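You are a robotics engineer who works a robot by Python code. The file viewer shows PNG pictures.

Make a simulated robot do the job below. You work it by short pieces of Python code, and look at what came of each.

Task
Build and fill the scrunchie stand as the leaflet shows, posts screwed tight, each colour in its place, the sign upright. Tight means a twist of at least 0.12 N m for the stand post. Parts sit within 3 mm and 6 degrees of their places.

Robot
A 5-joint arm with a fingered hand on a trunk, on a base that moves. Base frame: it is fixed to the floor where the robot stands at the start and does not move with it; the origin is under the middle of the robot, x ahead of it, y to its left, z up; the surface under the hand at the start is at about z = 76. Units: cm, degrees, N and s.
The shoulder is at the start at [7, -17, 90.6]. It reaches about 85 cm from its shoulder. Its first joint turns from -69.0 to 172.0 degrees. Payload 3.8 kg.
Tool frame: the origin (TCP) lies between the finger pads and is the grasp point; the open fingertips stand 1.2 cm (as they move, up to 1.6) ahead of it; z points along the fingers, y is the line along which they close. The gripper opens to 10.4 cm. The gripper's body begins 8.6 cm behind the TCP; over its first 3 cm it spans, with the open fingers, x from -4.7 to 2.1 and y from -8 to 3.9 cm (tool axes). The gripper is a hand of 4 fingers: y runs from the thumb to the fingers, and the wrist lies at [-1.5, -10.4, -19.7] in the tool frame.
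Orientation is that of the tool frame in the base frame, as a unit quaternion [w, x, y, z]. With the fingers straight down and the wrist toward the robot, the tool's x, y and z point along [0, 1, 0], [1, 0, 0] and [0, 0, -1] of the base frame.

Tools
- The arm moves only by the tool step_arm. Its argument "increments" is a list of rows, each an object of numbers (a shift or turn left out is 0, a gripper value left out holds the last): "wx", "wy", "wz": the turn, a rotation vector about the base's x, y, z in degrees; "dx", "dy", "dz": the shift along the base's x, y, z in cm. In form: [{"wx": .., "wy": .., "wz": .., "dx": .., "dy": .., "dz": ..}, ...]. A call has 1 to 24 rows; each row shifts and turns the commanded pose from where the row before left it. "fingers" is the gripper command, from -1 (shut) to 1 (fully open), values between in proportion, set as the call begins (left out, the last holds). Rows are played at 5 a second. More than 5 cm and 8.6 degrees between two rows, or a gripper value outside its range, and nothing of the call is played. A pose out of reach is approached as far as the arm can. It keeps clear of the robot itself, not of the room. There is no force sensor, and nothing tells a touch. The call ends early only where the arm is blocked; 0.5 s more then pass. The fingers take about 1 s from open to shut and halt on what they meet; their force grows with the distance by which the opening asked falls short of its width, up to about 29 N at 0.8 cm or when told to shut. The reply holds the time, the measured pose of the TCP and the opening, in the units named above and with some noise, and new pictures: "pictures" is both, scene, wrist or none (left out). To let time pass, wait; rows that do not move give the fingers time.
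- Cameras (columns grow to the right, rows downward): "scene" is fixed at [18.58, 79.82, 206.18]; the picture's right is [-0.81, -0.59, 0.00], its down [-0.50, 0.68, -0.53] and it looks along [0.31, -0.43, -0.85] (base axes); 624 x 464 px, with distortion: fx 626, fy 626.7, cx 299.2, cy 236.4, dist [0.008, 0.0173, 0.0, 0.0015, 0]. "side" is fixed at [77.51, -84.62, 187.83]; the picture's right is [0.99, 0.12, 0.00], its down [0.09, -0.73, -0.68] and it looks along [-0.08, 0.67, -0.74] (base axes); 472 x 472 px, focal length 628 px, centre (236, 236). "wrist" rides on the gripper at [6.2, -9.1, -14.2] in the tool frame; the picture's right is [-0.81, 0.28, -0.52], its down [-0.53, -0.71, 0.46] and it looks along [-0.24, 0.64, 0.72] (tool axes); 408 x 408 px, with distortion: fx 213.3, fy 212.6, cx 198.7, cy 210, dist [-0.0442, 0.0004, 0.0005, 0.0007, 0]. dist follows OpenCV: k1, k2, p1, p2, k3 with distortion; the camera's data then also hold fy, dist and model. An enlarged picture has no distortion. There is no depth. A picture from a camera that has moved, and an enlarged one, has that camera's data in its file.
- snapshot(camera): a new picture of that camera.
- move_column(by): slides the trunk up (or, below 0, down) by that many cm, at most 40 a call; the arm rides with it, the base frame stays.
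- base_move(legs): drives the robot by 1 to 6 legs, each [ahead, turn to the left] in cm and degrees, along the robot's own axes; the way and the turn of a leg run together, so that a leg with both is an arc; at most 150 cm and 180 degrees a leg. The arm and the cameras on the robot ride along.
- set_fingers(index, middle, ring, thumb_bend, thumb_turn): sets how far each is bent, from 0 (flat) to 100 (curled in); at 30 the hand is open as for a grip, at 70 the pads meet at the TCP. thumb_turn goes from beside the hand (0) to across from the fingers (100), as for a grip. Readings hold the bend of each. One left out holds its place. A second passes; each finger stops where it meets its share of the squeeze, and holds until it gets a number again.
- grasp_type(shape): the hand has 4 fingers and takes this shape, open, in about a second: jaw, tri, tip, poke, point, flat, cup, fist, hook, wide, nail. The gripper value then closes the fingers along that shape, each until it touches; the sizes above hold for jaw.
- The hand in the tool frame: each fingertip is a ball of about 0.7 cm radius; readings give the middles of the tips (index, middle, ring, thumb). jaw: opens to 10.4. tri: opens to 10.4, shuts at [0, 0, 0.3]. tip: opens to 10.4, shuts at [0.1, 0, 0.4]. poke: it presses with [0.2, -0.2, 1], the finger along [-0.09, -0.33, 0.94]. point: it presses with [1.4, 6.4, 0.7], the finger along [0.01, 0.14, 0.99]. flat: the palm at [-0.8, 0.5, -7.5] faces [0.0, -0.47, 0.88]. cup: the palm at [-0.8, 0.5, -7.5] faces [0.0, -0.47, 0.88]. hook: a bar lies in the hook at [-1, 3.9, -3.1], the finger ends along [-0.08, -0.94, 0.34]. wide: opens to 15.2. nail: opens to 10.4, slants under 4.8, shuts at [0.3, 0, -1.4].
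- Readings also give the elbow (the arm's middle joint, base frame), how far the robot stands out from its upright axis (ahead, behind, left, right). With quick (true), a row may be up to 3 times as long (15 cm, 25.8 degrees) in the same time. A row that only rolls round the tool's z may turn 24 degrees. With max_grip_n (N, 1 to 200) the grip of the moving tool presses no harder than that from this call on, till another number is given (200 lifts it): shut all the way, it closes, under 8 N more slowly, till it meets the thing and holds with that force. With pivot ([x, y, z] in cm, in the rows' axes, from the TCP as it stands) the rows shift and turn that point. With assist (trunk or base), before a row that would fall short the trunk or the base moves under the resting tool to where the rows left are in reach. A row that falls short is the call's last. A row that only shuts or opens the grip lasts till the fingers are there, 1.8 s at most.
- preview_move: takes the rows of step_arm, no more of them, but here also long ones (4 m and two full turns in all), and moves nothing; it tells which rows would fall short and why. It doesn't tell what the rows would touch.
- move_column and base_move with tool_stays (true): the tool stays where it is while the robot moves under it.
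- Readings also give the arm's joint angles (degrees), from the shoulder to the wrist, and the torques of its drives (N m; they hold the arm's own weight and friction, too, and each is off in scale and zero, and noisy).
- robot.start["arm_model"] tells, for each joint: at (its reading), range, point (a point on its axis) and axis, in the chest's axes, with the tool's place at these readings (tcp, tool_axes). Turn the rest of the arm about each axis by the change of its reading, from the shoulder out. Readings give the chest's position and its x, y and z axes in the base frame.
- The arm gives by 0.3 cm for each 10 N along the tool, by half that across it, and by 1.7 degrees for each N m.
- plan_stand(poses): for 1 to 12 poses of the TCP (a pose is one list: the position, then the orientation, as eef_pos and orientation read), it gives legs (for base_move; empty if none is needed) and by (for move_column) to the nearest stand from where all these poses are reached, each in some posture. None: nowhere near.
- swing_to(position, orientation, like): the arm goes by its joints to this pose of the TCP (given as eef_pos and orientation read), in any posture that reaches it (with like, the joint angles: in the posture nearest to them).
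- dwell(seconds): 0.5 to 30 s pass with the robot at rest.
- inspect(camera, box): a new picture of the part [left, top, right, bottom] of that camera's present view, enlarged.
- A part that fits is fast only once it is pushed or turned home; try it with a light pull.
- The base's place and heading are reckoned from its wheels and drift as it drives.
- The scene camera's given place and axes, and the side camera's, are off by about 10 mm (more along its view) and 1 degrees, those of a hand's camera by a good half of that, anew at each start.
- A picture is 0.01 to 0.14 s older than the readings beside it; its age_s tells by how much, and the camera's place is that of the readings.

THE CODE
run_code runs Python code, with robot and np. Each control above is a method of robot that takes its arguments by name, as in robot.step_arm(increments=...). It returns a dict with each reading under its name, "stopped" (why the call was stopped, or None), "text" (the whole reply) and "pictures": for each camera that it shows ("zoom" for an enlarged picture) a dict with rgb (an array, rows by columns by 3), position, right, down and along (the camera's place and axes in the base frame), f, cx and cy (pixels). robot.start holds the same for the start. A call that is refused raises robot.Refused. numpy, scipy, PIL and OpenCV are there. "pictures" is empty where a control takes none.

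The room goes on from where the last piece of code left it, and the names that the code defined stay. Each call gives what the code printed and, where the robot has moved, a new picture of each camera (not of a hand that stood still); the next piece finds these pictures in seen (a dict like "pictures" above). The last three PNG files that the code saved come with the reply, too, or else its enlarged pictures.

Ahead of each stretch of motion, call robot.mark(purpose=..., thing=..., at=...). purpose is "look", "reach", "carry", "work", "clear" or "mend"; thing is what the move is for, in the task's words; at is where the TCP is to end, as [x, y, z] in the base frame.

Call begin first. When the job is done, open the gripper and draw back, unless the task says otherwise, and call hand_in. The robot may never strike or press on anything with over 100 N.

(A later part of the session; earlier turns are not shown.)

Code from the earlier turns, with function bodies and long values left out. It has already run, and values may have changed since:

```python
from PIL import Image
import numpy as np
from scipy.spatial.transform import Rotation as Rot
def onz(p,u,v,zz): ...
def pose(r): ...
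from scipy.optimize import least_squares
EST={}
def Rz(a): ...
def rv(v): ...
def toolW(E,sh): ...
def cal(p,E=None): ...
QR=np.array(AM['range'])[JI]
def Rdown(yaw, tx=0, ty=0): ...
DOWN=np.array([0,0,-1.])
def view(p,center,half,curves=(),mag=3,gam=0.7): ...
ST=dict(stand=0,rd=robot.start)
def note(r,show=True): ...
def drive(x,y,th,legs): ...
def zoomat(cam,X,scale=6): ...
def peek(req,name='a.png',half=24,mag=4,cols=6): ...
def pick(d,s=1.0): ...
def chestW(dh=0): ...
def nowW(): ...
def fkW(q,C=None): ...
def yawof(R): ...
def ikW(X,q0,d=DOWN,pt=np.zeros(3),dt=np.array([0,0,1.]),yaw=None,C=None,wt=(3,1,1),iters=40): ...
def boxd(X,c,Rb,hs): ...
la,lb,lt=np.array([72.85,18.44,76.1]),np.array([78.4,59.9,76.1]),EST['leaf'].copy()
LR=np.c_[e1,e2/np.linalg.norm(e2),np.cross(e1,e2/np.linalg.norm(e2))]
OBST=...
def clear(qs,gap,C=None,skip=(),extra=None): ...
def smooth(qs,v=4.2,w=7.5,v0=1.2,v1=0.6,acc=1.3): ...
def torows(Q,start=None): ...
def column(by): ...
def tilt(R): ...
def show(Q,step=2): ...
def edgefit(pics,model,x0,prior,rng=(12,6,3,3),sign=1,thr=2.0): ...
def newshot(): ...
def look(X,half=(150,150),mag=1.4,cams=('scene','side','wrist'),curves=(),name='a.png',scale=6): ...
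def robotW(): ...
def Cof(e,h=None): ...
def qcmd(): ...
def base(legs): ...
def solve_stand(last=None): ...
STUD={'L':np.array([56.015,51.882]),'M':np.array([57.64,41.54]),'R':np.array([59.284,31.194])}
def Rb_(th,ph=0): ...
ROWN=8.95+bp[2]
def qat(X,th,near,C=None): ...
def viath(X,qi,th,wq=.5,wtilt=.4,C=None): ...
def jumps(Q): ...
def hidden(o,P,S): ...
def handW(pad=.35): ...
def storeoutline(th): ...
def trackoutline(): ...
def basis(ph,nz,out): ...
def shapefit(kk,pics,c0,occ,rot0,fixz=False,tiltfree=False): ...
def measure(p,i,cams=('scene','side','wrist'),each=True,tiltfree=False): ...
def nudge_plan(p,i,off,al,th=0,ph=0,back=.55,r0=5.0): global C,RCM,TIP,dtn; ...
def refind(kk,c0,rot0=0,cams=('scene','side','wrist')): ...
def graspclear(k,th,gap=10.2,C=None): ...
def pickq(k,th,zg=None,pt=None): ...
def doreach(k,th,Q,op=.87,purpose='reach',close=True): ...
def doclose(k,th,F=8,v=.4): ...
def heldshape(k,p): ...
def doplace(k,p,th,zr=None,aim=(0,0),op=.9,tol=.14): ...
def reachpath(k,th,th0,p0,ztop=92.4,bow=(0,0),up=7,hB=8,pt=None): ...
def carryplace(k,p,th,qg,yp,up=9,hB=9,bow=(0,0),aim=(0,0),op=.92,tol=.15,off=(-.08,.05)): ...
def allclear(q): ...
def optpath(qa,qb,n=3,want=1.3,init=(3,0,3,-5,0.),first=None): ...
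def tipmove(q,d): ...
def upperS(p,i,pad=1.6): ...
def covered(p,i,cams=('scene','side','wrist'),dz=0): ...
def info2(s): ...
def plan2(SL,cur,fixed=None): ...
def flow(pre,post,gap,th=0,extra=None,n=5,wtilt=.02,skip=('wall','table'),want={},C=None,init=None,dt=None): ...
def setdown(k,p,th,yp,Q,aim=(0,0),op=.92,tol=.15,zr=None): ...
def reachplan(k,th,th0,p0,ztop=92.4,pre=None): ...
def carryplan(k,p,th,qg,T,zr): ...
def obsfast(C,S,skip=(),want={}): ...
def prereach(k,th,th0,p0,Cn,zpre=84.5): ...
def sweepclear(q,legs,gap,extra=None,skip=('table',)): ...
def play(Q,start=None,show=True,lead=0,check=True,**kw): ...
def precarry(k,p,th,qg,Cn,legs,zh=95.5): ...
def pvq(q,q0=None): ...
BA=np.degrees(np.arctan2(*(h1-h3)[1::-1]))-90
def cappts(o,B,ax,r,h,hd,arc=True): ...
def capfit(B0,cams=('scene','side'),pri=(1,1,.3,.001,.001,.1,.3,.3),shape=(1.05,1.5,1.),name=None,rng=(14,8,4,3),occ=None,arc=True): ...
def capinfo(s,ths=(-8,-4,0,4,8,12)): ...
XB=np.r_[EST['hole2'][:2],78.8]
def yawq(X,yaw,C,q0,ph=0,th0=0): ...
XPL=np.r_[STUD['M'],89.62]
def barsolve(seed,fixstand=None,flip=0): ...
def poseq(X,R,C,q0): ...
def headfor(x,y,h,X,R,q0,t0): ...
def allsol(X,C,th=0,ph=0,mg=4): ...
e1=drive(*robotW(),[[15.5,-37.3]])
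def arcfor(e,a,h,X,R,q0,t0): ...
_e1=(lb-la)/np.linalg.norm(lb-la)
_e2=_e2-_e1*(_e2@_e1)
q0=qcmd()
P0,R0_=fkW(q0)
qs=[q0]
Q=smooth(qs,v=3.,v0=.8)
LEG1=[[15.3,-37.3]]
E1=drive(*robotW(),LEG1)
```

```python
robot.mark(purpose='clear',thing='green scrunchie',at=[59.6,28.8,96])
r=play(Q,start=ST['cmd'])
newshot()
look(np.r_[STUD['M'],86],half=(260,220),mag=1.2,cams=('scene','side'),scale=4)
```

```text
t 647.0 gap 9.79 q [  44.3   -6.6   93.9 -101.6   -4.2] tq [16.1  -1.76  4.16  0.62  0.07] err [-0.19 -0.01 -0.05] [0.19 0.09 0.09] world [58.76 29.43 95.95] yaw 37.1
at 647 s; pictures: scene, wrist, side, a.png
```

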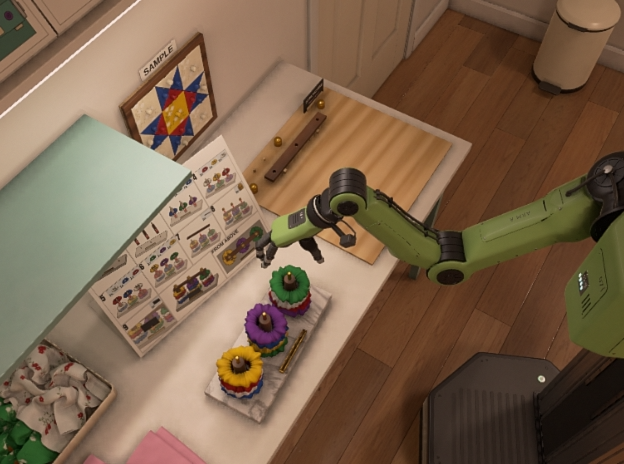

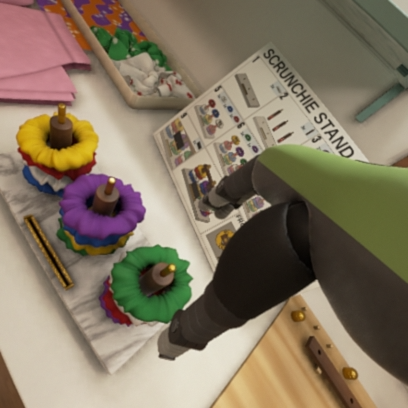

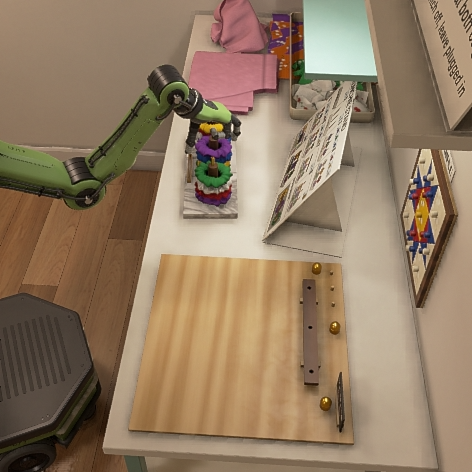

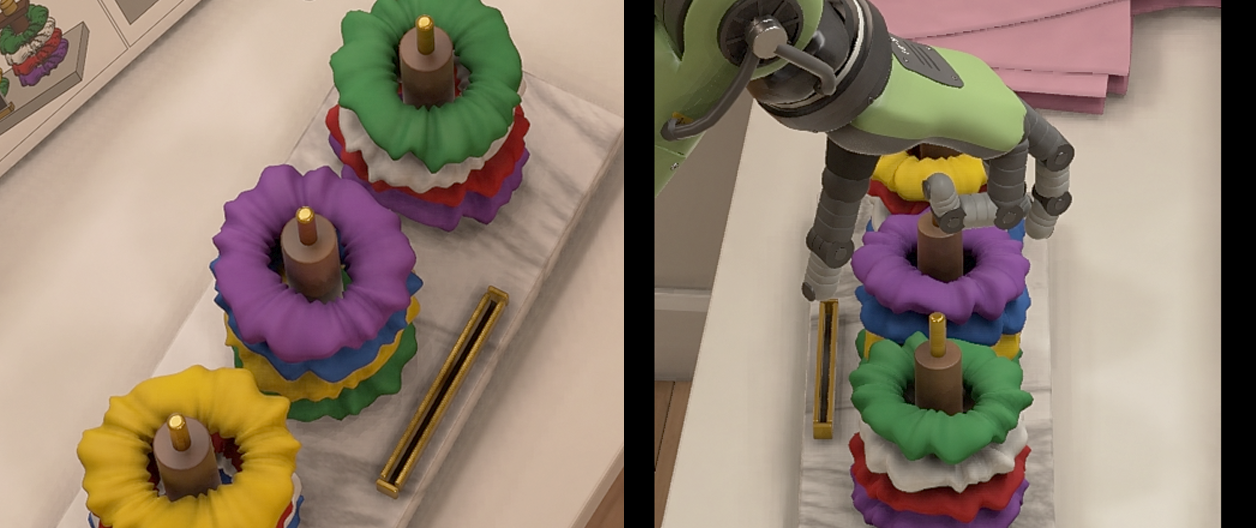

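```python
robot.mark(purpose='reach',thing='bar',at=[75.5,-9.8,96])
r=base([[15.3,-37.6]])
print(r['text'])
newshot(); print(robotW(),nowW()[0])
print(peek(dict(wrist=['hole1','hole2','hole3','brdFL','brdFR','signL','signR'],scene=['Hs1','Hs2','Hs3','Hs4'],side=['Hs1','Hs2','Hs3','Hs4']),half=32,mag=3,cols=7))
```

```text
t 649.3 None [13.68, 9.31, -8.8] [13.91, 9.34, 118.56]
t: 649.3
eef_pos: [75.38, -9.6, 95.97]
orientation: [-0.014, 0.712, 0.702, 0.013]
finger_gap: 9.79
shape: tri
bend: [33.0, 32.0, 95.0, 33.0, 97.0]
fingertips: [[0.81, 5.51, 0.37], [-0.95, 5.7, 0.32], [-2.5, -0.74, -5.51], [0.02, -5.7, 0.19]]
joint angles: [44.4, -6.6, 0.0, 93.7, 0.0, -101.6, -4.2]
joint torques: [16.73, -1.54, 0.06, 4.61, -0.11, 0.55, 0.03]
elbow: [44.32, -8.68, 96.52]
trunk travel left (down, up): [-63.8, 30.2]
robot x, y, heading: [13.68, 9.31, -8.8]
stands out: [71.6, 27.2, 30.9, 30.9]
chest position: [13.91, 9.34, 118.56]
chest axes: [[0.9882, -0.153, 0.0004], [0.153, 0.9882, -0.0001], [-0.0004, 0.0002, 1.0]]
(np.float64(13.488457425354841), np.float64(9.270195440352659), np.float64(-7.942112864640572)) [75.235 -8.746 95.97 ]
['wr:hole1', 'wr:hole2', 'wr:hole3', 'wr:brdFL', 'wr:brdFR', 'wr:signL', 'wr:signR', 'sc:Hs1', 'sc:Hs2', 'sc:Hs3', 'sc:Hs4', 'si:Hs1', 'si:Hs2', 'si:Hs3', 'si:Hs4']
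at 649 s; pictures: scene, wrist, side, a.png
```

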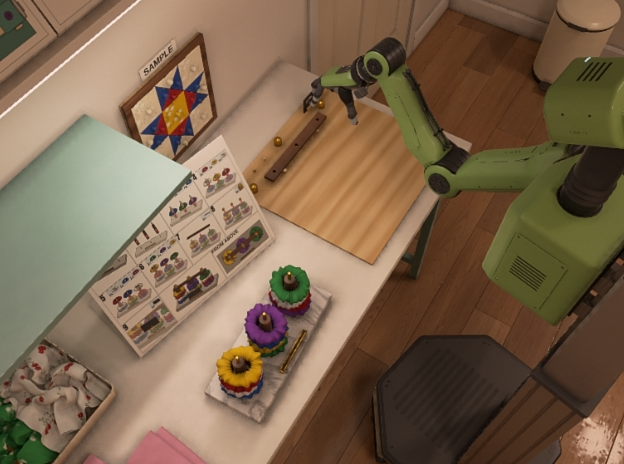

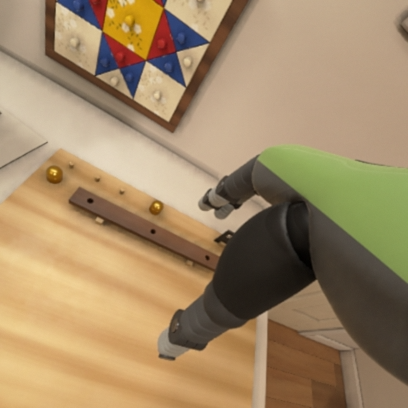

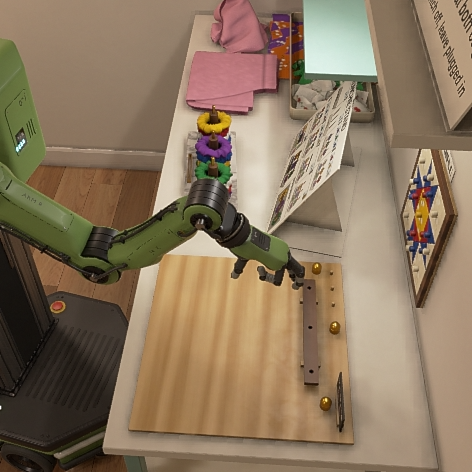

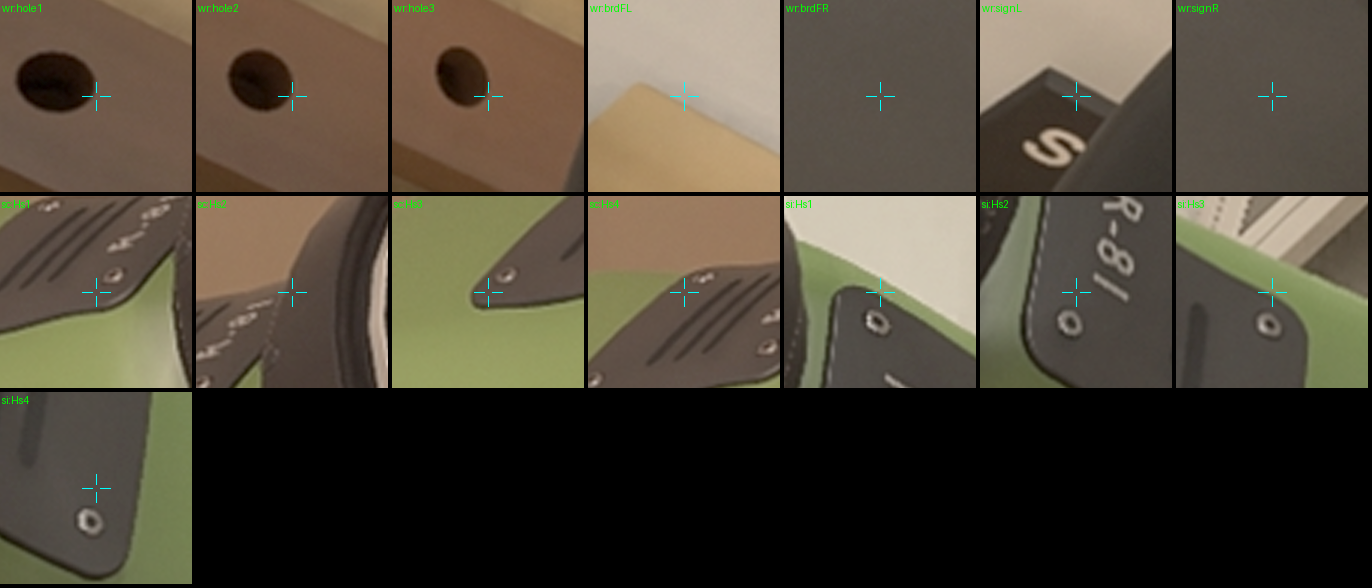

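```python
cc=lambda i,j:(96+196*i,96+196*j)
def rel(i,j,x,y): return (x-cc(i,j)[0],y-cc(i,j)[1])
pick({'wr:hole1':rel(0,0,56,82),'wr:hole2':rel(1,0,260,80),'wr:hole3':rel(2,0,462,77),'wr:brdFL':rel(3,0,639,81)+(2,),
 'sc:Hs1':rel(0,1,114,275),'sc:Hs3':rel(2,1,506,274),'sc:Hs4':rel(3,1,703,276)+(1.5,),
 'si:Hs1':rel(4,1,877,322),'si:Hs2':rel(5,1,1069,323),'si:Hs3':rel(6,1,1269,324),'si:Hs4':rel(0,2,89,521)},.8)
solve_stand(); print(robotW(),nowW()[0])
C=chestW()
for z in (78.6,80,82.8):
    q,lean,res=yawq(np.r_[XB[:2],z],BA,C,np.array([51,-8,41,-56,-8.])); print(z,q.round(1),round(lean,2),round(res,3))
```

```text
stand 9 [-0.35  0.34] 0.42 change [ 0.24 -0.28] resid max 0.4 Hs4 shot [ 0.   -0.   -0.01]
(np.float64(13.637663994618785), np.float64(9.34146660404615), np.float64(-8.385341665584393)) [75.243 -9.152 95.97 ]
78.6 [ 50.5  -7.6  42.9 -56.9  -7.8] 0.08 0.0
80 [ 50.4  -7.6  45.8 -59.8  -7.8] 0.19 0.0
82.8 [ 50.9  -7.8  50.5 -65.   -7.6] 0.37 0.0
at 649 s; pictures: none, as the robot has not moved
```

```python
q0=qcmd(); C=chestW()
qg=yawq(np.r_[XB[:2],78.8],BA,C,np.array([50.5,-7.6,43,-57,-7.8]))[0]
post=[yawq(np.r_[XB[:2],z],BA,C,qg)[0] for z in (83,81,79.8)]+[qg]
v1=viath([79.5,-8.3,93.2],q0*.65+post[0]*.35,0); v2=viath([83.6,-7.4,87.8],q0*.27+post[0]*.73,0)
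qs=[q0,v1,v2]+post
Q=smooth(qs,v=3.6,v1=.4); show(Q,1); print(jumps(Q)); print(clear(Q,4.2))
print([round(yawof(fkW(q)[1]),1) for q in Q])
print(pvq(qg))
```

```text
9 [[76.7, -8.9, 95.2, 1.9], [79.0, -8.4, 93.7, 1.5], [81.3, -7.9, 91.3, 1.2], [83.2, -7.5, 88.6, 1.0], [84.5, -7.2, 85.6, 0.6], [85.1, -7.0, 82.9, 0.4], [85.1, -7.1, 80.9, 0.3], [85.1, -7.1, 79.5, 0.2], [85.1, -7.1, 78.8, 0.1]]
(array([1.5, 0.4, 8.6, 7.4, 0.9]), np.float64(15.2))
{'bar': (0.7, 8, 0), 'caps': (0.5, 8, 0), 'table': (1.5, 8, 4), 'board': (0.8, 8, 4), 'pegs': (5.7, 8, 8)}
[np.float64(0.4), np.float64(1.6), np.float64(2.4), np.float64(3.0), np.float64(3.5), np.float64(3.7), np.float64(3.7), np.float64(3.7), np.float64(3.7)]
every row is in reach
at 649 s; pictures: scene, wrist, side
```

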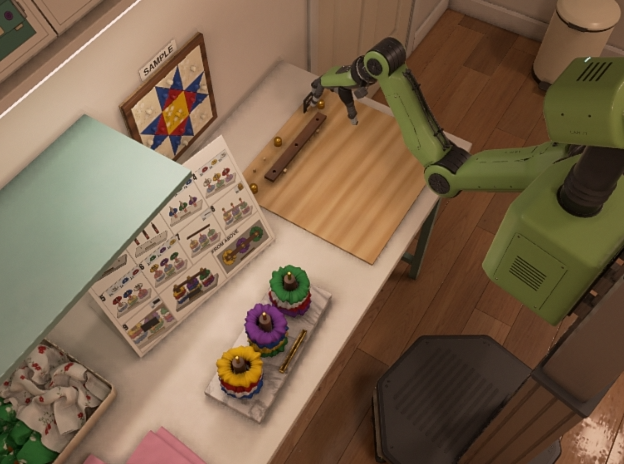

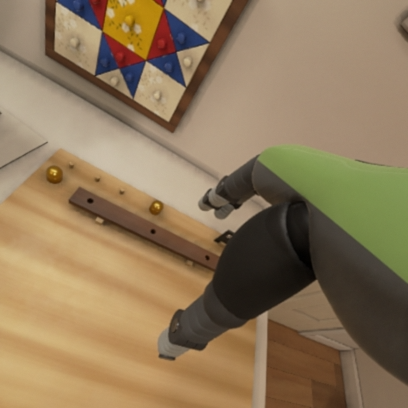

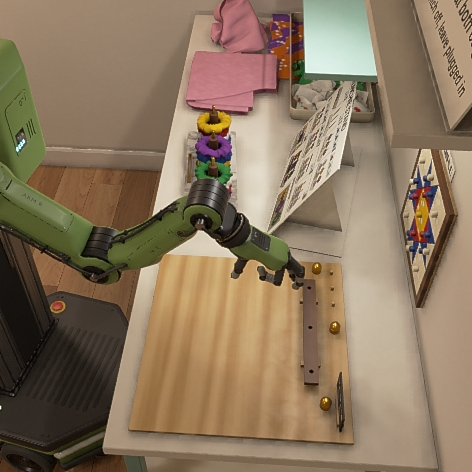

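```python
fg=lambda gap:gap/5.2-1
robot.mark(purpose='reach',thing='bar',at=[85.2,-7.6,78.8])
qh=yawq(np.r_[XB[:2],80.8],BA,C,qg)[0]
Q=smooth([q0,v1,v2,post[0],qh],v=3.6,v1=.6)
r=play(Q,start=ST['cmd'],fingers=fg(4.3),max_grip_n=16)
print(r['fingertips'],r['bend'])
newshot()
print(peek(dict(wrist=['hole1','hole2','hole3'],scene=['Hs1','Hs3','Hs4'],side=['Hs1','Hs2','Hs3','Hs4']),half=32,mag=3,cols=7))
look(XB,half=(200,200),mag=1.1,name='b.png')
```

```text
t 651.3 gap 4.28 q [ 51.2  -7.7  46.  -60.7  -7.5] tq [18.38 -1.95  5.99  0.43  0.14] err [ 0.12  0.04 -0.1 ] [ 0.08 -0.   -0.08] world [85.2  -7.01 80.7 ] yaw 3.7
[[0.81, 2.78, 0.36], [-0.84, 2.9, 0.38], [-2.45, -0.65, -5.63], [0.02, -2.93, 0.36]] [54.0, 53.0, 95.0, 54.0, 100.0]
['wr:hole1', 'wr:hole2', 'wr:hole3', 'sc:Hs1', 'sc:Hs3', 'sc:Hs4', 'si:Hs1', 'si:Hs2', 'si:Hs3', 'si:Hs4']
at 651 s; pictures: scene, wrist, side, a.png, b.png
```

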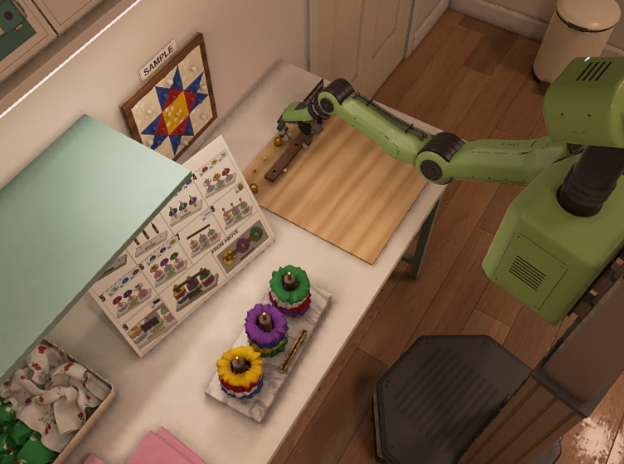

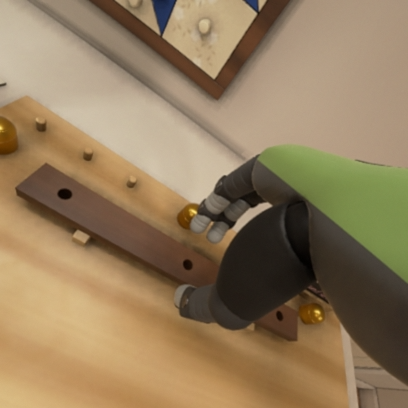

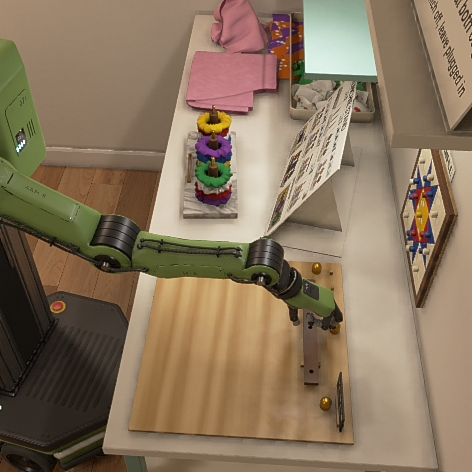

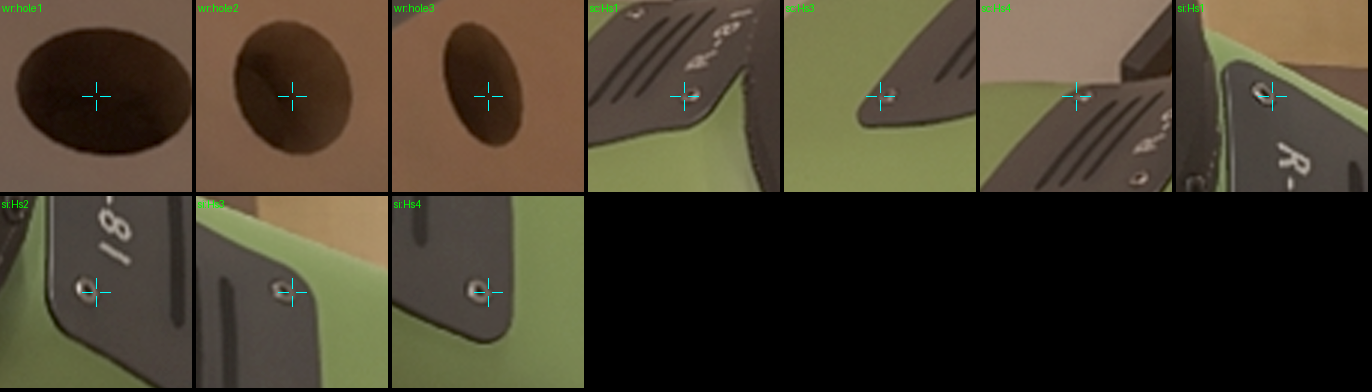

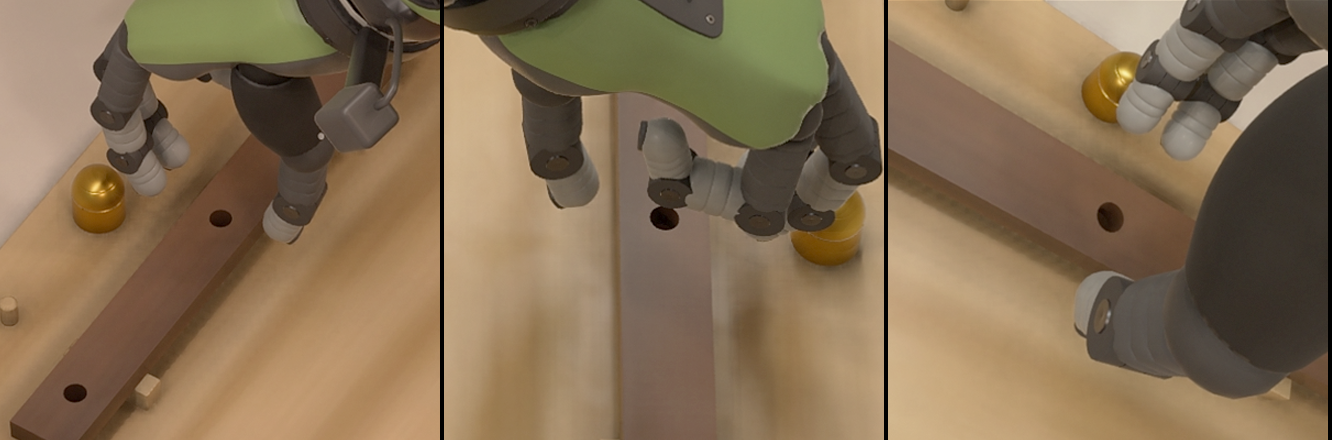

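```python
pick({'wr:hole1':rel(0,0,105,92),'wr:hole2':rel(1,0,293,88),'wr:hole3':rel(2,0,483,85),
 'sc:Hs1':rel(3,0,692,95),'sc:Hs3':rel(4,0,888,95),
 'si:Hs1':rel(6,0,1262,92),'si:Hs2':rel(0,1,86,289),'si:Hs3':rel(1,1,282,290),'si:Hs4':rel(2,1,478,289)},.8)
solve_stand(); Pw,Rw=toolW(EST,ST['shot']); print(Pw.round(2),round(yawof(Rw),2),'cmd',fkW(qcmd())[0].round(2))
off=Pw-fkW(qcmd())[0]; print(off)
C=chestW(); tgt=np.r_[XB[:2]-off[:2]*.8,78.85]
qs=[qcmd()]+[yawq(np.r_[tgt[:2],z],BA,C,qg)[0] for z in (79.8,78.85)]
r=play(smooth(qs,v=1.2,v0=.8,v1=.4),start=ST['cmd'])
r=note(robot.step_arm(increments=[{}],fingers=fg(2.0),max_grip_n=16))
print(r['fingertips'],r['bend']); newshot()
look(XB,half=(200,200),mag=1.1,name='b.png')
```

```text
stand 9 [-0.38  0.34] 0.39 change [-0.03  0.01] resid max 0.6 Hs3 shot [-0.04 -0.    0.05]
[85.11 -7.02 80.75] 3.63 cmd [85.03 -7.06 80.8 ]
[ 0.076  0.042 -0.049]
t 652.5 gap 4.39 q [ 51.   -7.5  42.5 -57.   -7.5] tq [17.4  -2.74  6.18  0.45  0.07] err [ 0.13  0.04 -0.07] [ 0.16 -0.08 -0.35] world [85.14 -7.05 78.78] yaw 3.4
t 654.0 stopped None P [85.32, -7.52, 78.74] gap 2.69 q [50.9, -7.5, 42.5, -57.0, -7.5] tq [18.67, -2.06, 6.01, 0.51, 0.0]
    ["joints allow a turn about the tool's z of: [0.0, 0.0]"]
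[[0.83, 1.91, 0.31], [-0.96, 1.9, 0.37], [-2.45, -0.58, -6.05], [0.06, -1.75, 0.21]] [61.0, 61.0, 99.0, 60.0, 100.0]
at 654 s; pictures: scene, wrist, side, b.png
```

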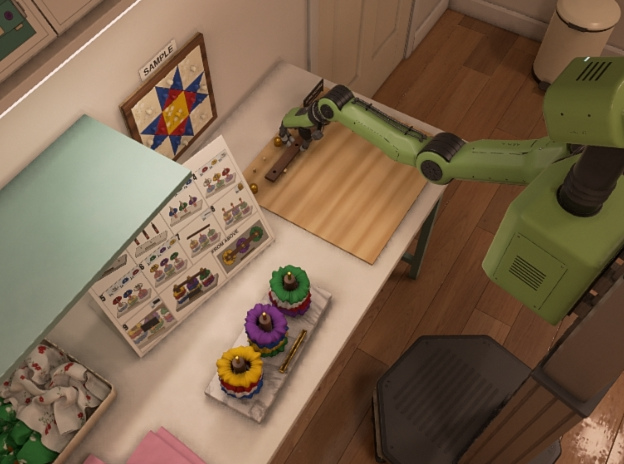

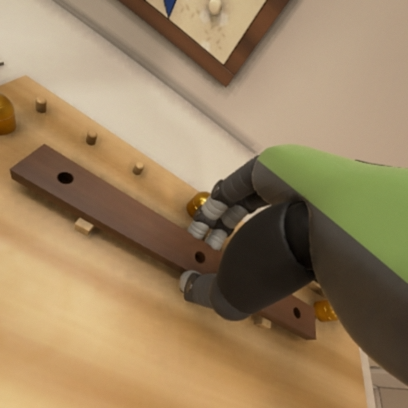

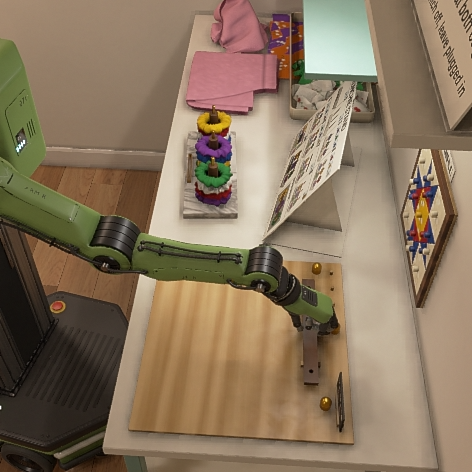

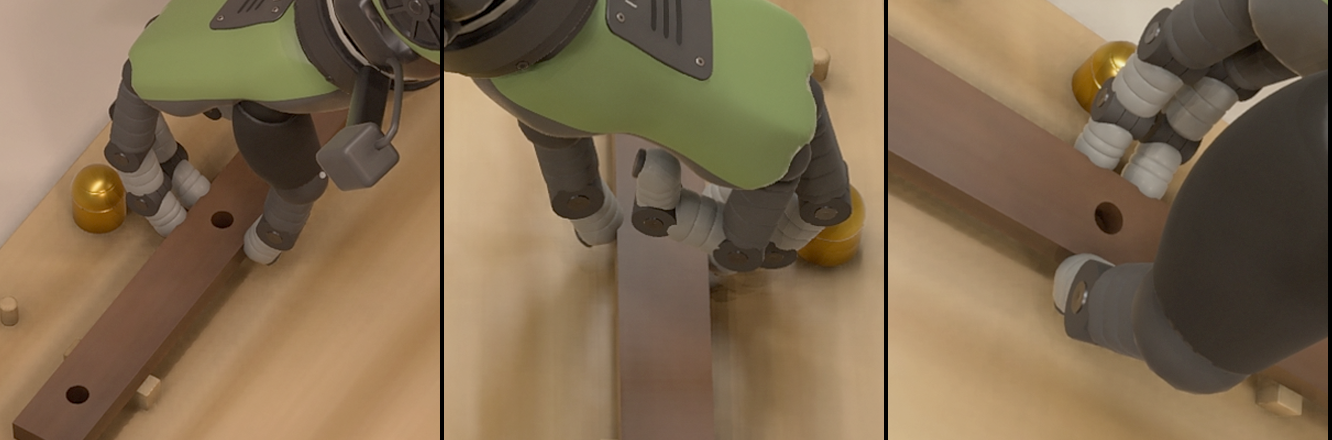

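```python
E1=robotW(); print(E1)
for h in (129,130.5,132):
    q,t,e=arcfor(E1,0,h,XPL,Rdown(ROWN),np.array([-5,36,122,-105,80.]),89); print(h,round(t,1),q.round(1),round(e,3),pvq(q))
qP,tP,_=arcfor(E1,0,130.5,XPL,Rdown(ROWN),np.array([-5,36,122,-105,80.]),89)
E2=drive(*E1,[[0,tP]])
for dt_,dh in ((0,0),(1,0),(0,1)):
    C=Cof((E2[0],E2[1],E2[2]+dt_),130.5+dh); q=qat(XPL,0,qP,C); print(dt_,dh,round(yawof(fkW(q,C)[1]),2))
for th_,ph_ in((1,0),(0,1)):
    C=Cof(E2,130.5); q=ikW(XPL,qP,DOWN,dt=Rb_(th_,ph_).T@DOWN,C=C,wt=(5,1,1))[0]; print('lean',th_,ph_,round(yawof(fkW(q,C)[1]),2))
```

```text
(np.float64(13.618054966462948), np.float64(9.361758051402918), np.float64(-8.414715327754765))
129 89.6 [  -6.8   36.7  124.  -108.5   80.5] 0.0 every row is in reach
130.5 90.6 [  -9.    37.2  122.4 -105.7   82.7] 0.0 every row is in reach
132 91.6 [ -11.2   37.7  120.8 -102.9   84.9] 0.0 every row is in reach
0 0 8.09
1 0 3.39
0 1 11.0
lean 1 0 6.68
lean 0 1 3.37
at 654 s; pictures: scene, wrist, side
```

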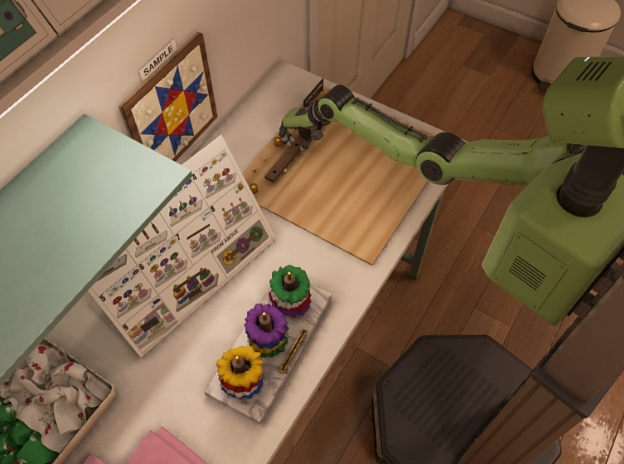

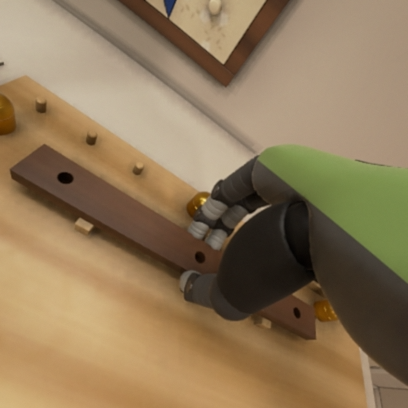

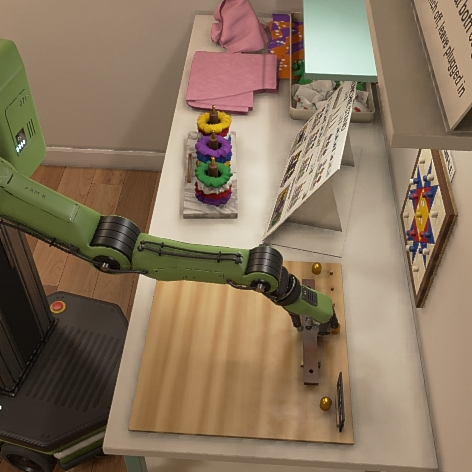

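```python
robot.mark(purpose='carry',thing='bar',at=[85.3,-7.5,96.3])
cmd0=ST['cmd']; r=column(17.5); ST['cmd']=(cmd0[0]+[0,0,17.5],cmd0[1])
print(r['fingertips'],r['bend'],pose(r)[0]-ST['cmd'][0]); newshot()
look(nowW()[0],half=(300,230),mag=.75,name='b.png',scale=4)
```

```text
t 656.7 stopped None P [85.39, -7.64, 96.08] gap 2.61 q [51.0, -7.5, 42.4, -56.9, -7.5] tq [18.87, -1.85, 6.11, 0.41, 0.06]
   chest [13.97, 9.45, 135.97] expected 136.1 [-81.3, 12.7]
[[0.83, 1.91, 0.31], [-0.88, 1.88, 0.44], [-2.48, -0.48, -6.52], [0.06, -1.75, 0.21]] [61.0, 61.0, 100.0, 60.0, 100.0] [ 0.177 -0.042 -0.27 ]
at 657 s; pictures: scene, wrist, side, b.png
```

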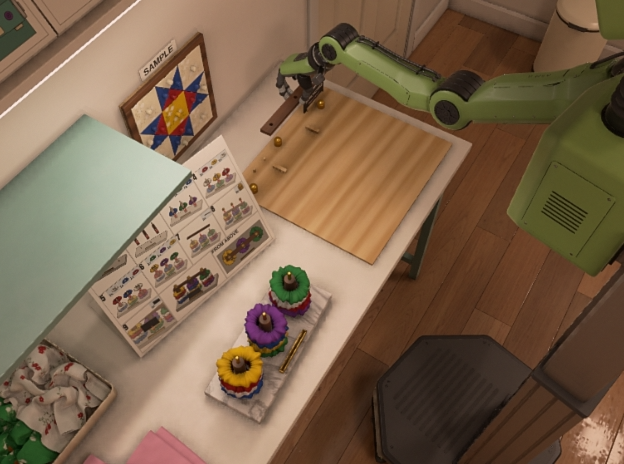

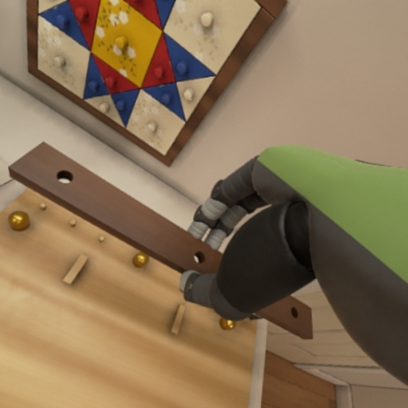

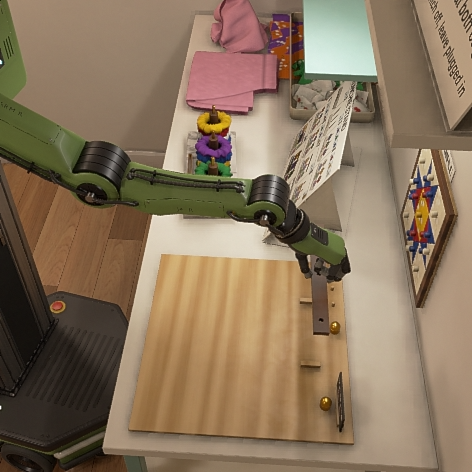

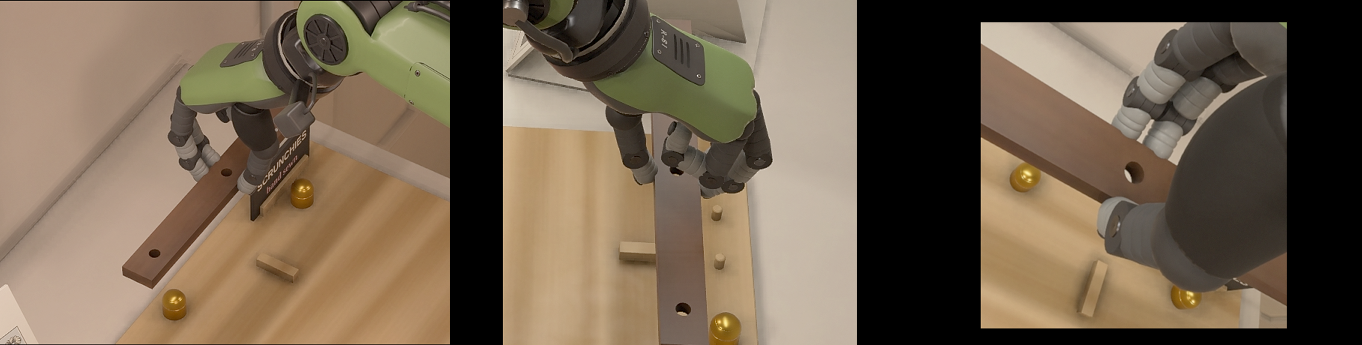

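```python
BL,BW,BT,HS,HR=12.975,1.4,1.0,10.473,.46
def barframe(x): return np.array(x[:3]),Rz(np.radians(x[5]))@rv(np.radians([x[3],x[4],0]))   # x: across, y: along
def barpts(x,o,holes=True):
    B,R=barframe(x); ol=R.T@(o-B); P=[];N=[]
    if holes:
        for s in(-HS,0,HS):
            for a in np.radians(np.arange(0,360,20)): n=np.array([np.cos(a),np.sin(a),0]); P.append([0,s,0]+HR*n); N.append(n)
    for sg in(1,-1):
        vis=sg*ol[0]>BW
        for s in np.linspace(-12.3,12.3,34): P.append([sg*BW,s,-BT if vis else 0]); N.append([sg,0,0])
        vis=sg*ol[1]>BL
        for s in np.linspace(-1,1,6): P.append([s,sg*BL,-BT if vis else 0]); N.append([0,sg,0])
    return B+np.array(P,float)@R.T,np.array(N,float)@R.T
def barfit(x0,cams=('scene','side','wrist'),name='a.png',rng=(12,6,3,3),pri=(.5,.5,.5,3,3,3),extra=None):
    B,R=barframe(x0); pics=[]; M={}; occ=handW(.45)
    if extra is not None: occ=np.vstack([occ,extra])
    for c in cams:
        for s in((-9,0,9) if c=='wrist' else (-7,7)):
            p=zoomat(c,B+R[:,1]*s,4 if c=='wrist' else 5)
            if p is None: continue
            p=cal(p); P,_=barpts(x0,p['position']); oc=occ if c!='wrist' else occ[np.linalg.norm(occ[:,:3]-p['position'],axis=1)>occ[:,3]+1.5]
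            al=(P-B)@R[:,1]; m=~hidden(p['position'],P,oc)&((np.abs(al-s)<4.5) if c=='wrist' else (al*s>=-4))
            if m.sum()>3: M[id(p)]=m; pics.append(p)
    def model(x,p): P,N=barpts(x,p['position']); m=M[id(p)]; return P[m],N[m]
    x,e,n=edgefit(pics,model,np.array(x0,float),np.array(pri),rng,sign=0)
    if name:
        ims=[view(p,onz(p,p['rgb'].shape[1]/2,p['rgb'].shape[0]/2,x[2]),(200,200),[[q] for q in model(x,p)[0]],1.1) for p in pics]
        h=(len(ims)+1)//2; pad=lambda L:np.hstack(L+[np.zeros_like(L[0])]*(h-len(L)))
        Image.fromarray(np.vstack([pad(ims[:h]),pad(ims[h:])])).save(name)
    Pw,Rw=nowW(); B,R=barframe(x); print('bar',x.round(2),e,n,'| in hand',(Rw.T@(B-Pw)).round(2),'yaw rel',round(x[5]-yawof(Rw),2)); return x
Pw,Rw=nowW(); x0=np.r_[Pw+[-.05,0,.15],0,0,yawof(Rw)]
xb=barfit(x0,rng=(16,8,4,3))
xw=barfit(xb,cams=('wrist',),name=None); xf=barfit(xb,cams=('scene','side'),name=None); print(Pw,tilt(Rw),Rw[:,2])
```

```text
bar [85.03 -7.08 96.29  1.17 -0.25  4.03] 0.31 [23, 75, 64, 9, 19, 18] | in hand [ 0.06 -0.16 -0.21] yaw rel 0.65
bar [85.15 -7.11 96.22  1.12  0.24  3.95] 0.14 [24, 36] | in hand [ 0.02 -0.04 -0.14] yaw rel 0.56
bar [85.01 -7.06 96.28  1.35  0.19  4.17] 0.23 [22, 75, 64, 9] | in hand [ 0.08 -0.17 -0.2 ] yaw rel 0.79
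[85.193 -7.126 96.08 ] 0.25636627903419196 [-0.002  0.004 -1.   ]
at 657 s; pictures: a.png
```

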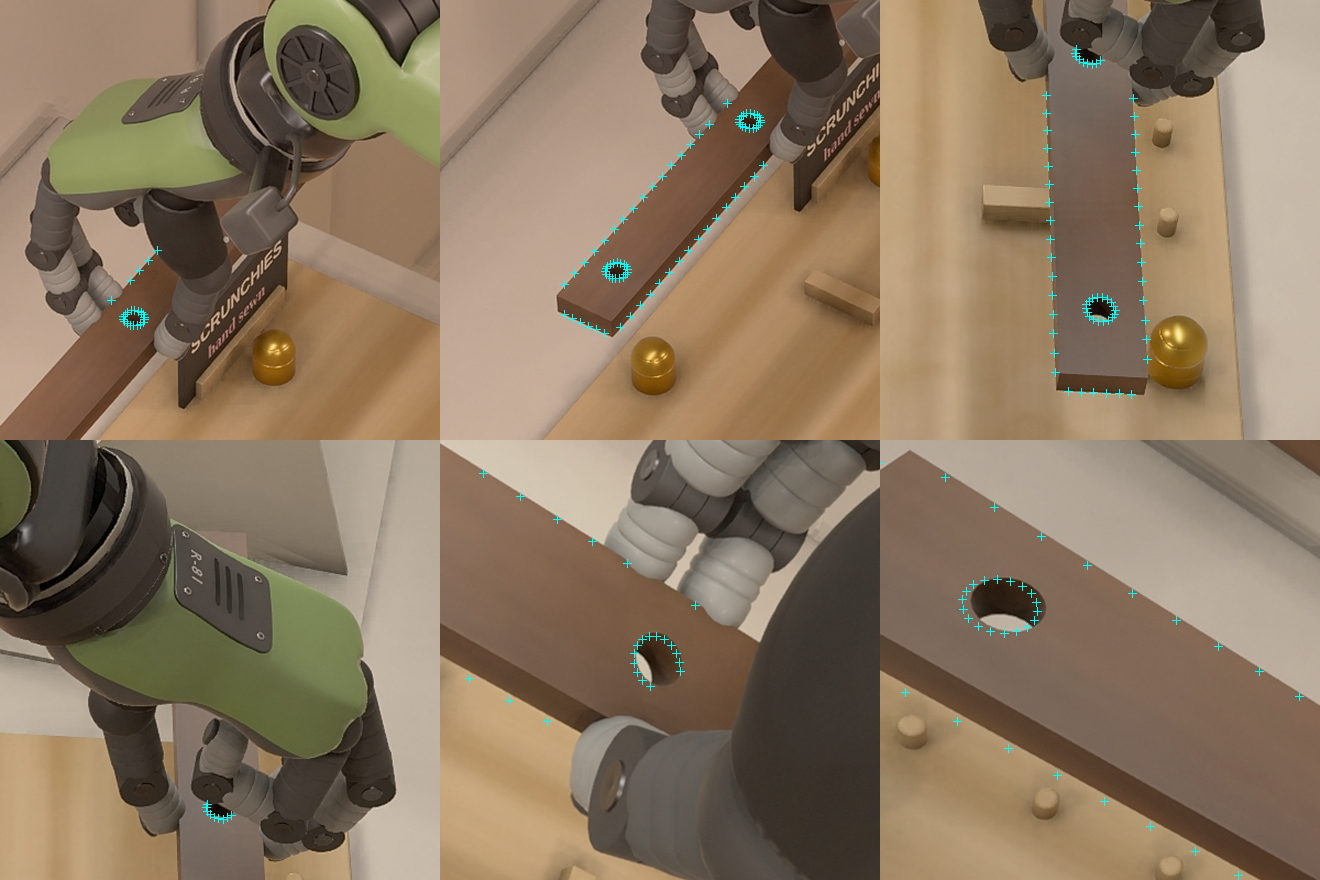

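```python
Pw,Rw=nowW(); xb_=np.r_[xb[:3],1.2,0,4.03]; B_,R_b=barframe(xb_)
HB=dict(p=np.array([.04,-.1,-.18]),R=Rw.T@R_b)
OBST['bar']=lambda X:np.full(len(X),99.)
def toolforbar(B,Rb): Rt=Rb@HB['R'].T; return B-Rt@HB['p'],Rt
BSEAT=np.r_[STUD['M'],89.75]
Xt,Rt=toolforbar(BSEAT,Rz(np.radians(ROWN))); print(Xt,yawof(Rt),tilt(Rt))
E1=robotW(); HSEAT=130.5
qP,tP,e=arcfor(E1,0,HSEAT,Xt,Rt,qP,90); print(qP.round(1),tP,e)
BARS=np.array([[s,0,.3,1.5] for s in np.linspace(-12,12,9)])
q0=qcmd(); C=chestW(); print(fkW(qP)[0],yawof(fkW(qP)[1]))
# upright waypoints between the two postures
ws=[q0]
for s in np.linspace(0,1,9)[1:-1]:
    qi=q0+(qP-q0)*s; X=fkW(qi)[0]; X[2]=96+(fkW(qP)[0][2]-96)*s
    ws.append(viath(X,qi,0,wq=.5,wtilt=1.))
ws.append(qP)
Q=smooth(ws,v=4.,w=7.,v0=1.,v1=.8); show(Q,1); print(jumps(Q),[round(yawof(fkW(q)[1])) for q in Q]); print(clear(Q,2.7,extra=BARS))
print(sweepclear(qP,[[0,tP]],2.7,extra=BARS))
print(robot.preview_move(increments=torows(Q,ST['cmd'])[:24])['text'])
```

```text
[57.793 40.401 89.571] 7.447449379571002 0.9566339201337358
[  -8.6   37.2  121.9 -106.8   82.6] 90.86713754418433 1.0658141036401503e-13
[ 43.97  -35.246  95.171] -83.41968816461335
17 [[84.3, -8.4, 96.2, 0.6], [82.9, -10.7, 96.0, 1.5], [80.7, -13.6, 95.8, 2.3], [78.3, -16.6, 95.8, 2.9], [75.8, -19.3, 95.7, 3.2], [73.1, -21.9, 95.7, 3.4], [70.2, -24.4, 95.6, 3.4], [67.2, -26.6, 95.6, 3.4], [64.0, -28.7, 95.5, 3.3], [60.8, -30.6, 95.5, 3.0], [57.6, -32.1, 95.4, 2.7], [54.4, -33.4, 95.4, 2.3], [51.4, -34.3, 95.3, 1.8], [48.8, -34.8, 95.3, 1.3], [46.6, -35.1, 95.2, 0.9], [45.0, -35.2, 95.2, 0.9], [44.0, -35.2, 95.2, 1.0]]
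(array([4.1, 3.7, 7.7, 4.2, 7.8]), np.float64(8.2)) [2, -2, -7, -12, -18, -24, -30, -36, -42, -49, -55, -62, -69, -74, -78, -82, -83]
{}
{'R': (2.6, 0, np.float64(1.0), 20), 'M': (2.2, 0, np.float64(1.0), 23), 'L': (2.3, 0, np.float64(1.0), 27)}
every row is in reach
fingertips at the last pose, as now bent (base frame): [[45.2, -37.3, 94.7], [43.5, -37.5, 94.7], [41.7, -35.3, 101.6], [43.9, -33.7, 94.8]]
at 657 s; pictures: scene, wrist, side
```

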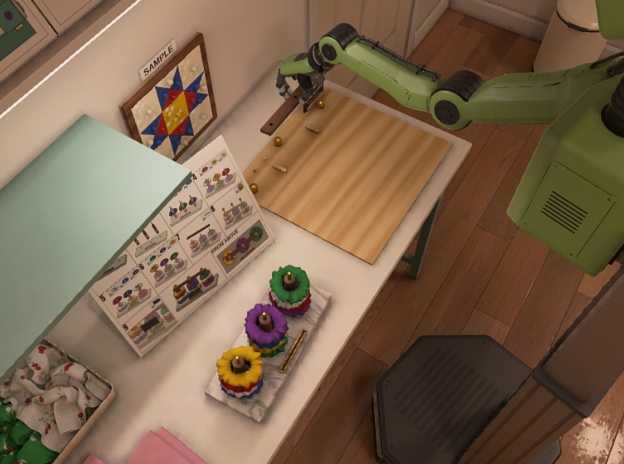

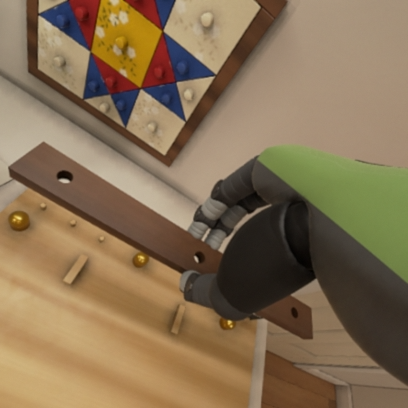

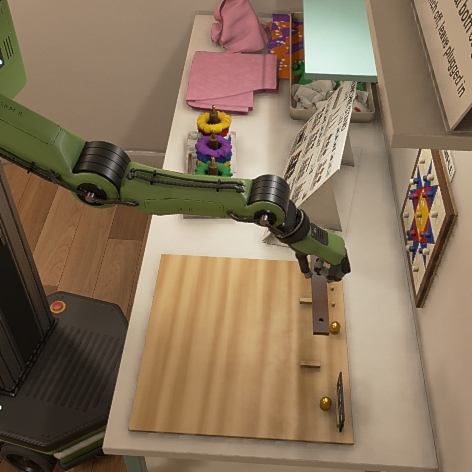

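```python
robot.mark(purpose='carry',thing='bar',at=[58.3,40.0,95.2])
r=play(Q,start=ST['cmd'])
cmdq=Q[-1].copy(); assert 2.3<r['finger_gap']<3.0
r=base([[0,tP+.35]]); print(r['finger_gap'],r['joint angles'],r['fingertips'])
newshot(); print(robotW(),nowW()[0],yawof(nowW()[1]))
print(peek(dict(wrist=['bNL','bFL','bFR','bNR'],scene=['Hs1','Hs2','Hs3','Hs4'],side=['Hs1','Hs2','Hs3','Hs4']),half=32,mag=3,cols=7))
```

```text
t 660.4 gap 2.61 q [  -8.3   37.1  121.8 -106.7   82.4] tq [ 4.97  8.46  3.65 -0.02  0.03] err [ 0.16  0.04 -0.07] [ 0.11 -0.15  0.11] world [ 44.13 -35.2   95.1 ] yaw -83.3
t 664.6 None [13.84, 9.36, 81.5] [13.97, 9.35, 135.92]
2.56 [-8.1, 37.1, 0.0, 121.6, 0.0, -106.8, 82.1] [[0.96, 1.89, 0.28], [-0.91, 1.96, 0.38], [-2.51, -0.5, -6.61], [-0.12, -1.81, 0.16]]
(np.float64(13.660419144832296), np.float64(9.382044164660266), np.float64(81.85188671164423)) [58.173 40.253 95.02 ] 7.11795147516141
['wr:bFL', 'wr:bFR', 'wr:bNR', 'sc:Hs1', 'sc:Hs2', 'sc:Hs3', 'sc:Hs4', 'si:Hs1', 'si:Hs2', 'si:Hs3', 'si:Hs4']
at 665 s; pictures: scene, wrist, side, a.png
```

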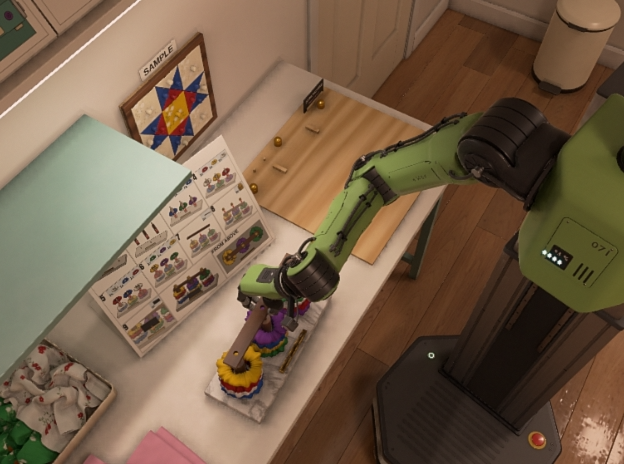

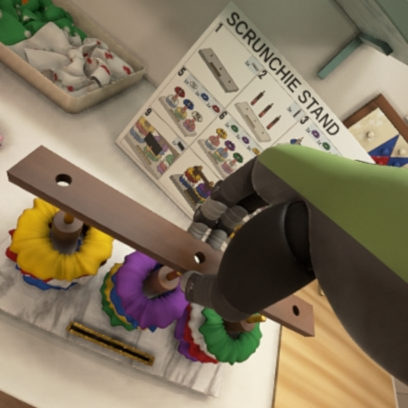

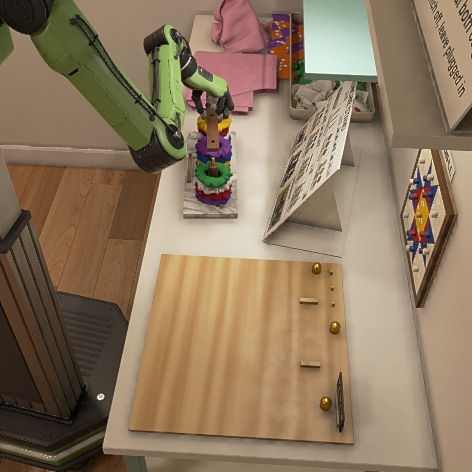

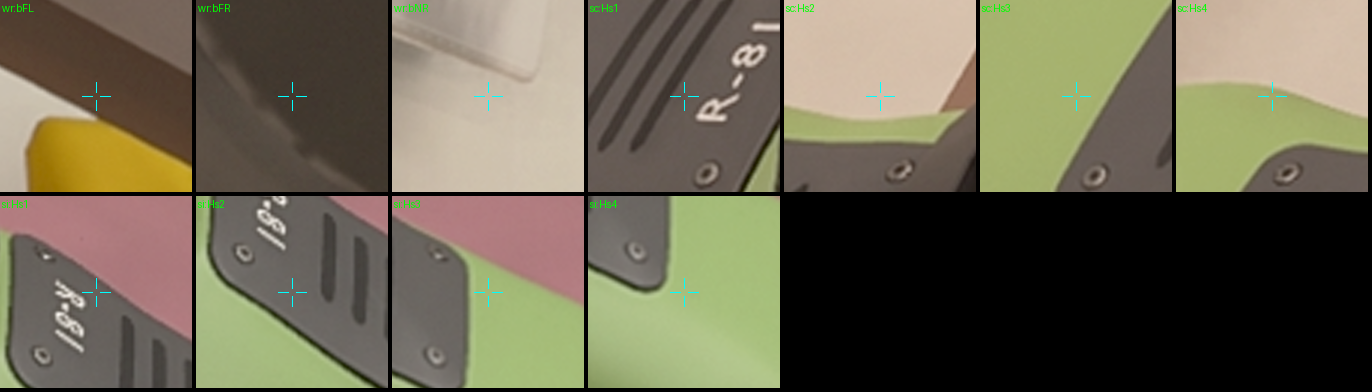

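```python
pick({'sc:Hs1':rel(3,0,706,174),'sc:Hs2':rel(4,0,900,170),'sc:Hs3':rel(5,0,1095,176),'sc:Hs4':rel(6,0,1288,173),
 'si:Hs1':rel(0,1,45,254),'si:Hs2':rel(1,1,244,252),'si:Hs3':rel(2,1,436,254),'si:Hs4':rel(3,1,636,250)},.8)
solve_stand(); solve_stand(); Pw,Rw=toolW(EST,ST['shot']); print(robotW(),Pw.round(2),round(yawof(Rw),2),Rw[:,2])
def barx(Pw,Rw):
    Rb=Rw@HB['R']; B=Pw+Rw@HB['p']; y=np.degrees(np.arctan2(-Rb[0,1],Rb[1,1])); w=np.degrees(Rot.from_matrix(Rz(np.radians(-y))@Rb).as_rotvec()); return np.r_[B,w[0],w[1],y]
print(barx(Pw,Rw).round(2))
xb=barfit(barx(Pw,Rw),rng=(16,8,4,3))
xw=barfit(xb,cams=('wrist',),name=None); xf=barfit(xb,cams=('scene','side'),name=None)
```

```text
stand 10 [-0.95  0.99] 0.88 change [-0.57  0.64] resid max 0.8 Hs4 shot [-0.   0.   0.1]
stand 10 [-0.88  1.  ] 1.1 change [0.07 0.01] resid max 0.7 Hs4 shot [0.  0.  0.1]
(np.float64(13.298186230332398), np.float64(9.468444247970442), np.float64(82.56635865489957)) [57.42 40.89 95.12] 7.84 [-0.    -0.019 -1.   ]
[57.32 40.92 95.3  -0.09  0.09  8.48]
bar [57.42 40.91 95.25 -0.87  0.49  9.63] 0.26 [18, 73, 73, 20, 23, 36] | in hand [ 0.01  0.   -0.23] yaw rel 1.8
bar [57.39 40.88 95.26 -0.87  0.42  9.31] 0.12 [24, 36] | in hand [-0.01 -0.03 -0.24] yaw rel 1.47
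bar [57.41 40.94 95.27 -0.64  0.4   9.74] 0.24 [18, 73, 73, 21] | in hand [ 0.04 -0.   -0.25] yaw rel 1.91
at 665 s; pictures: a.png
```

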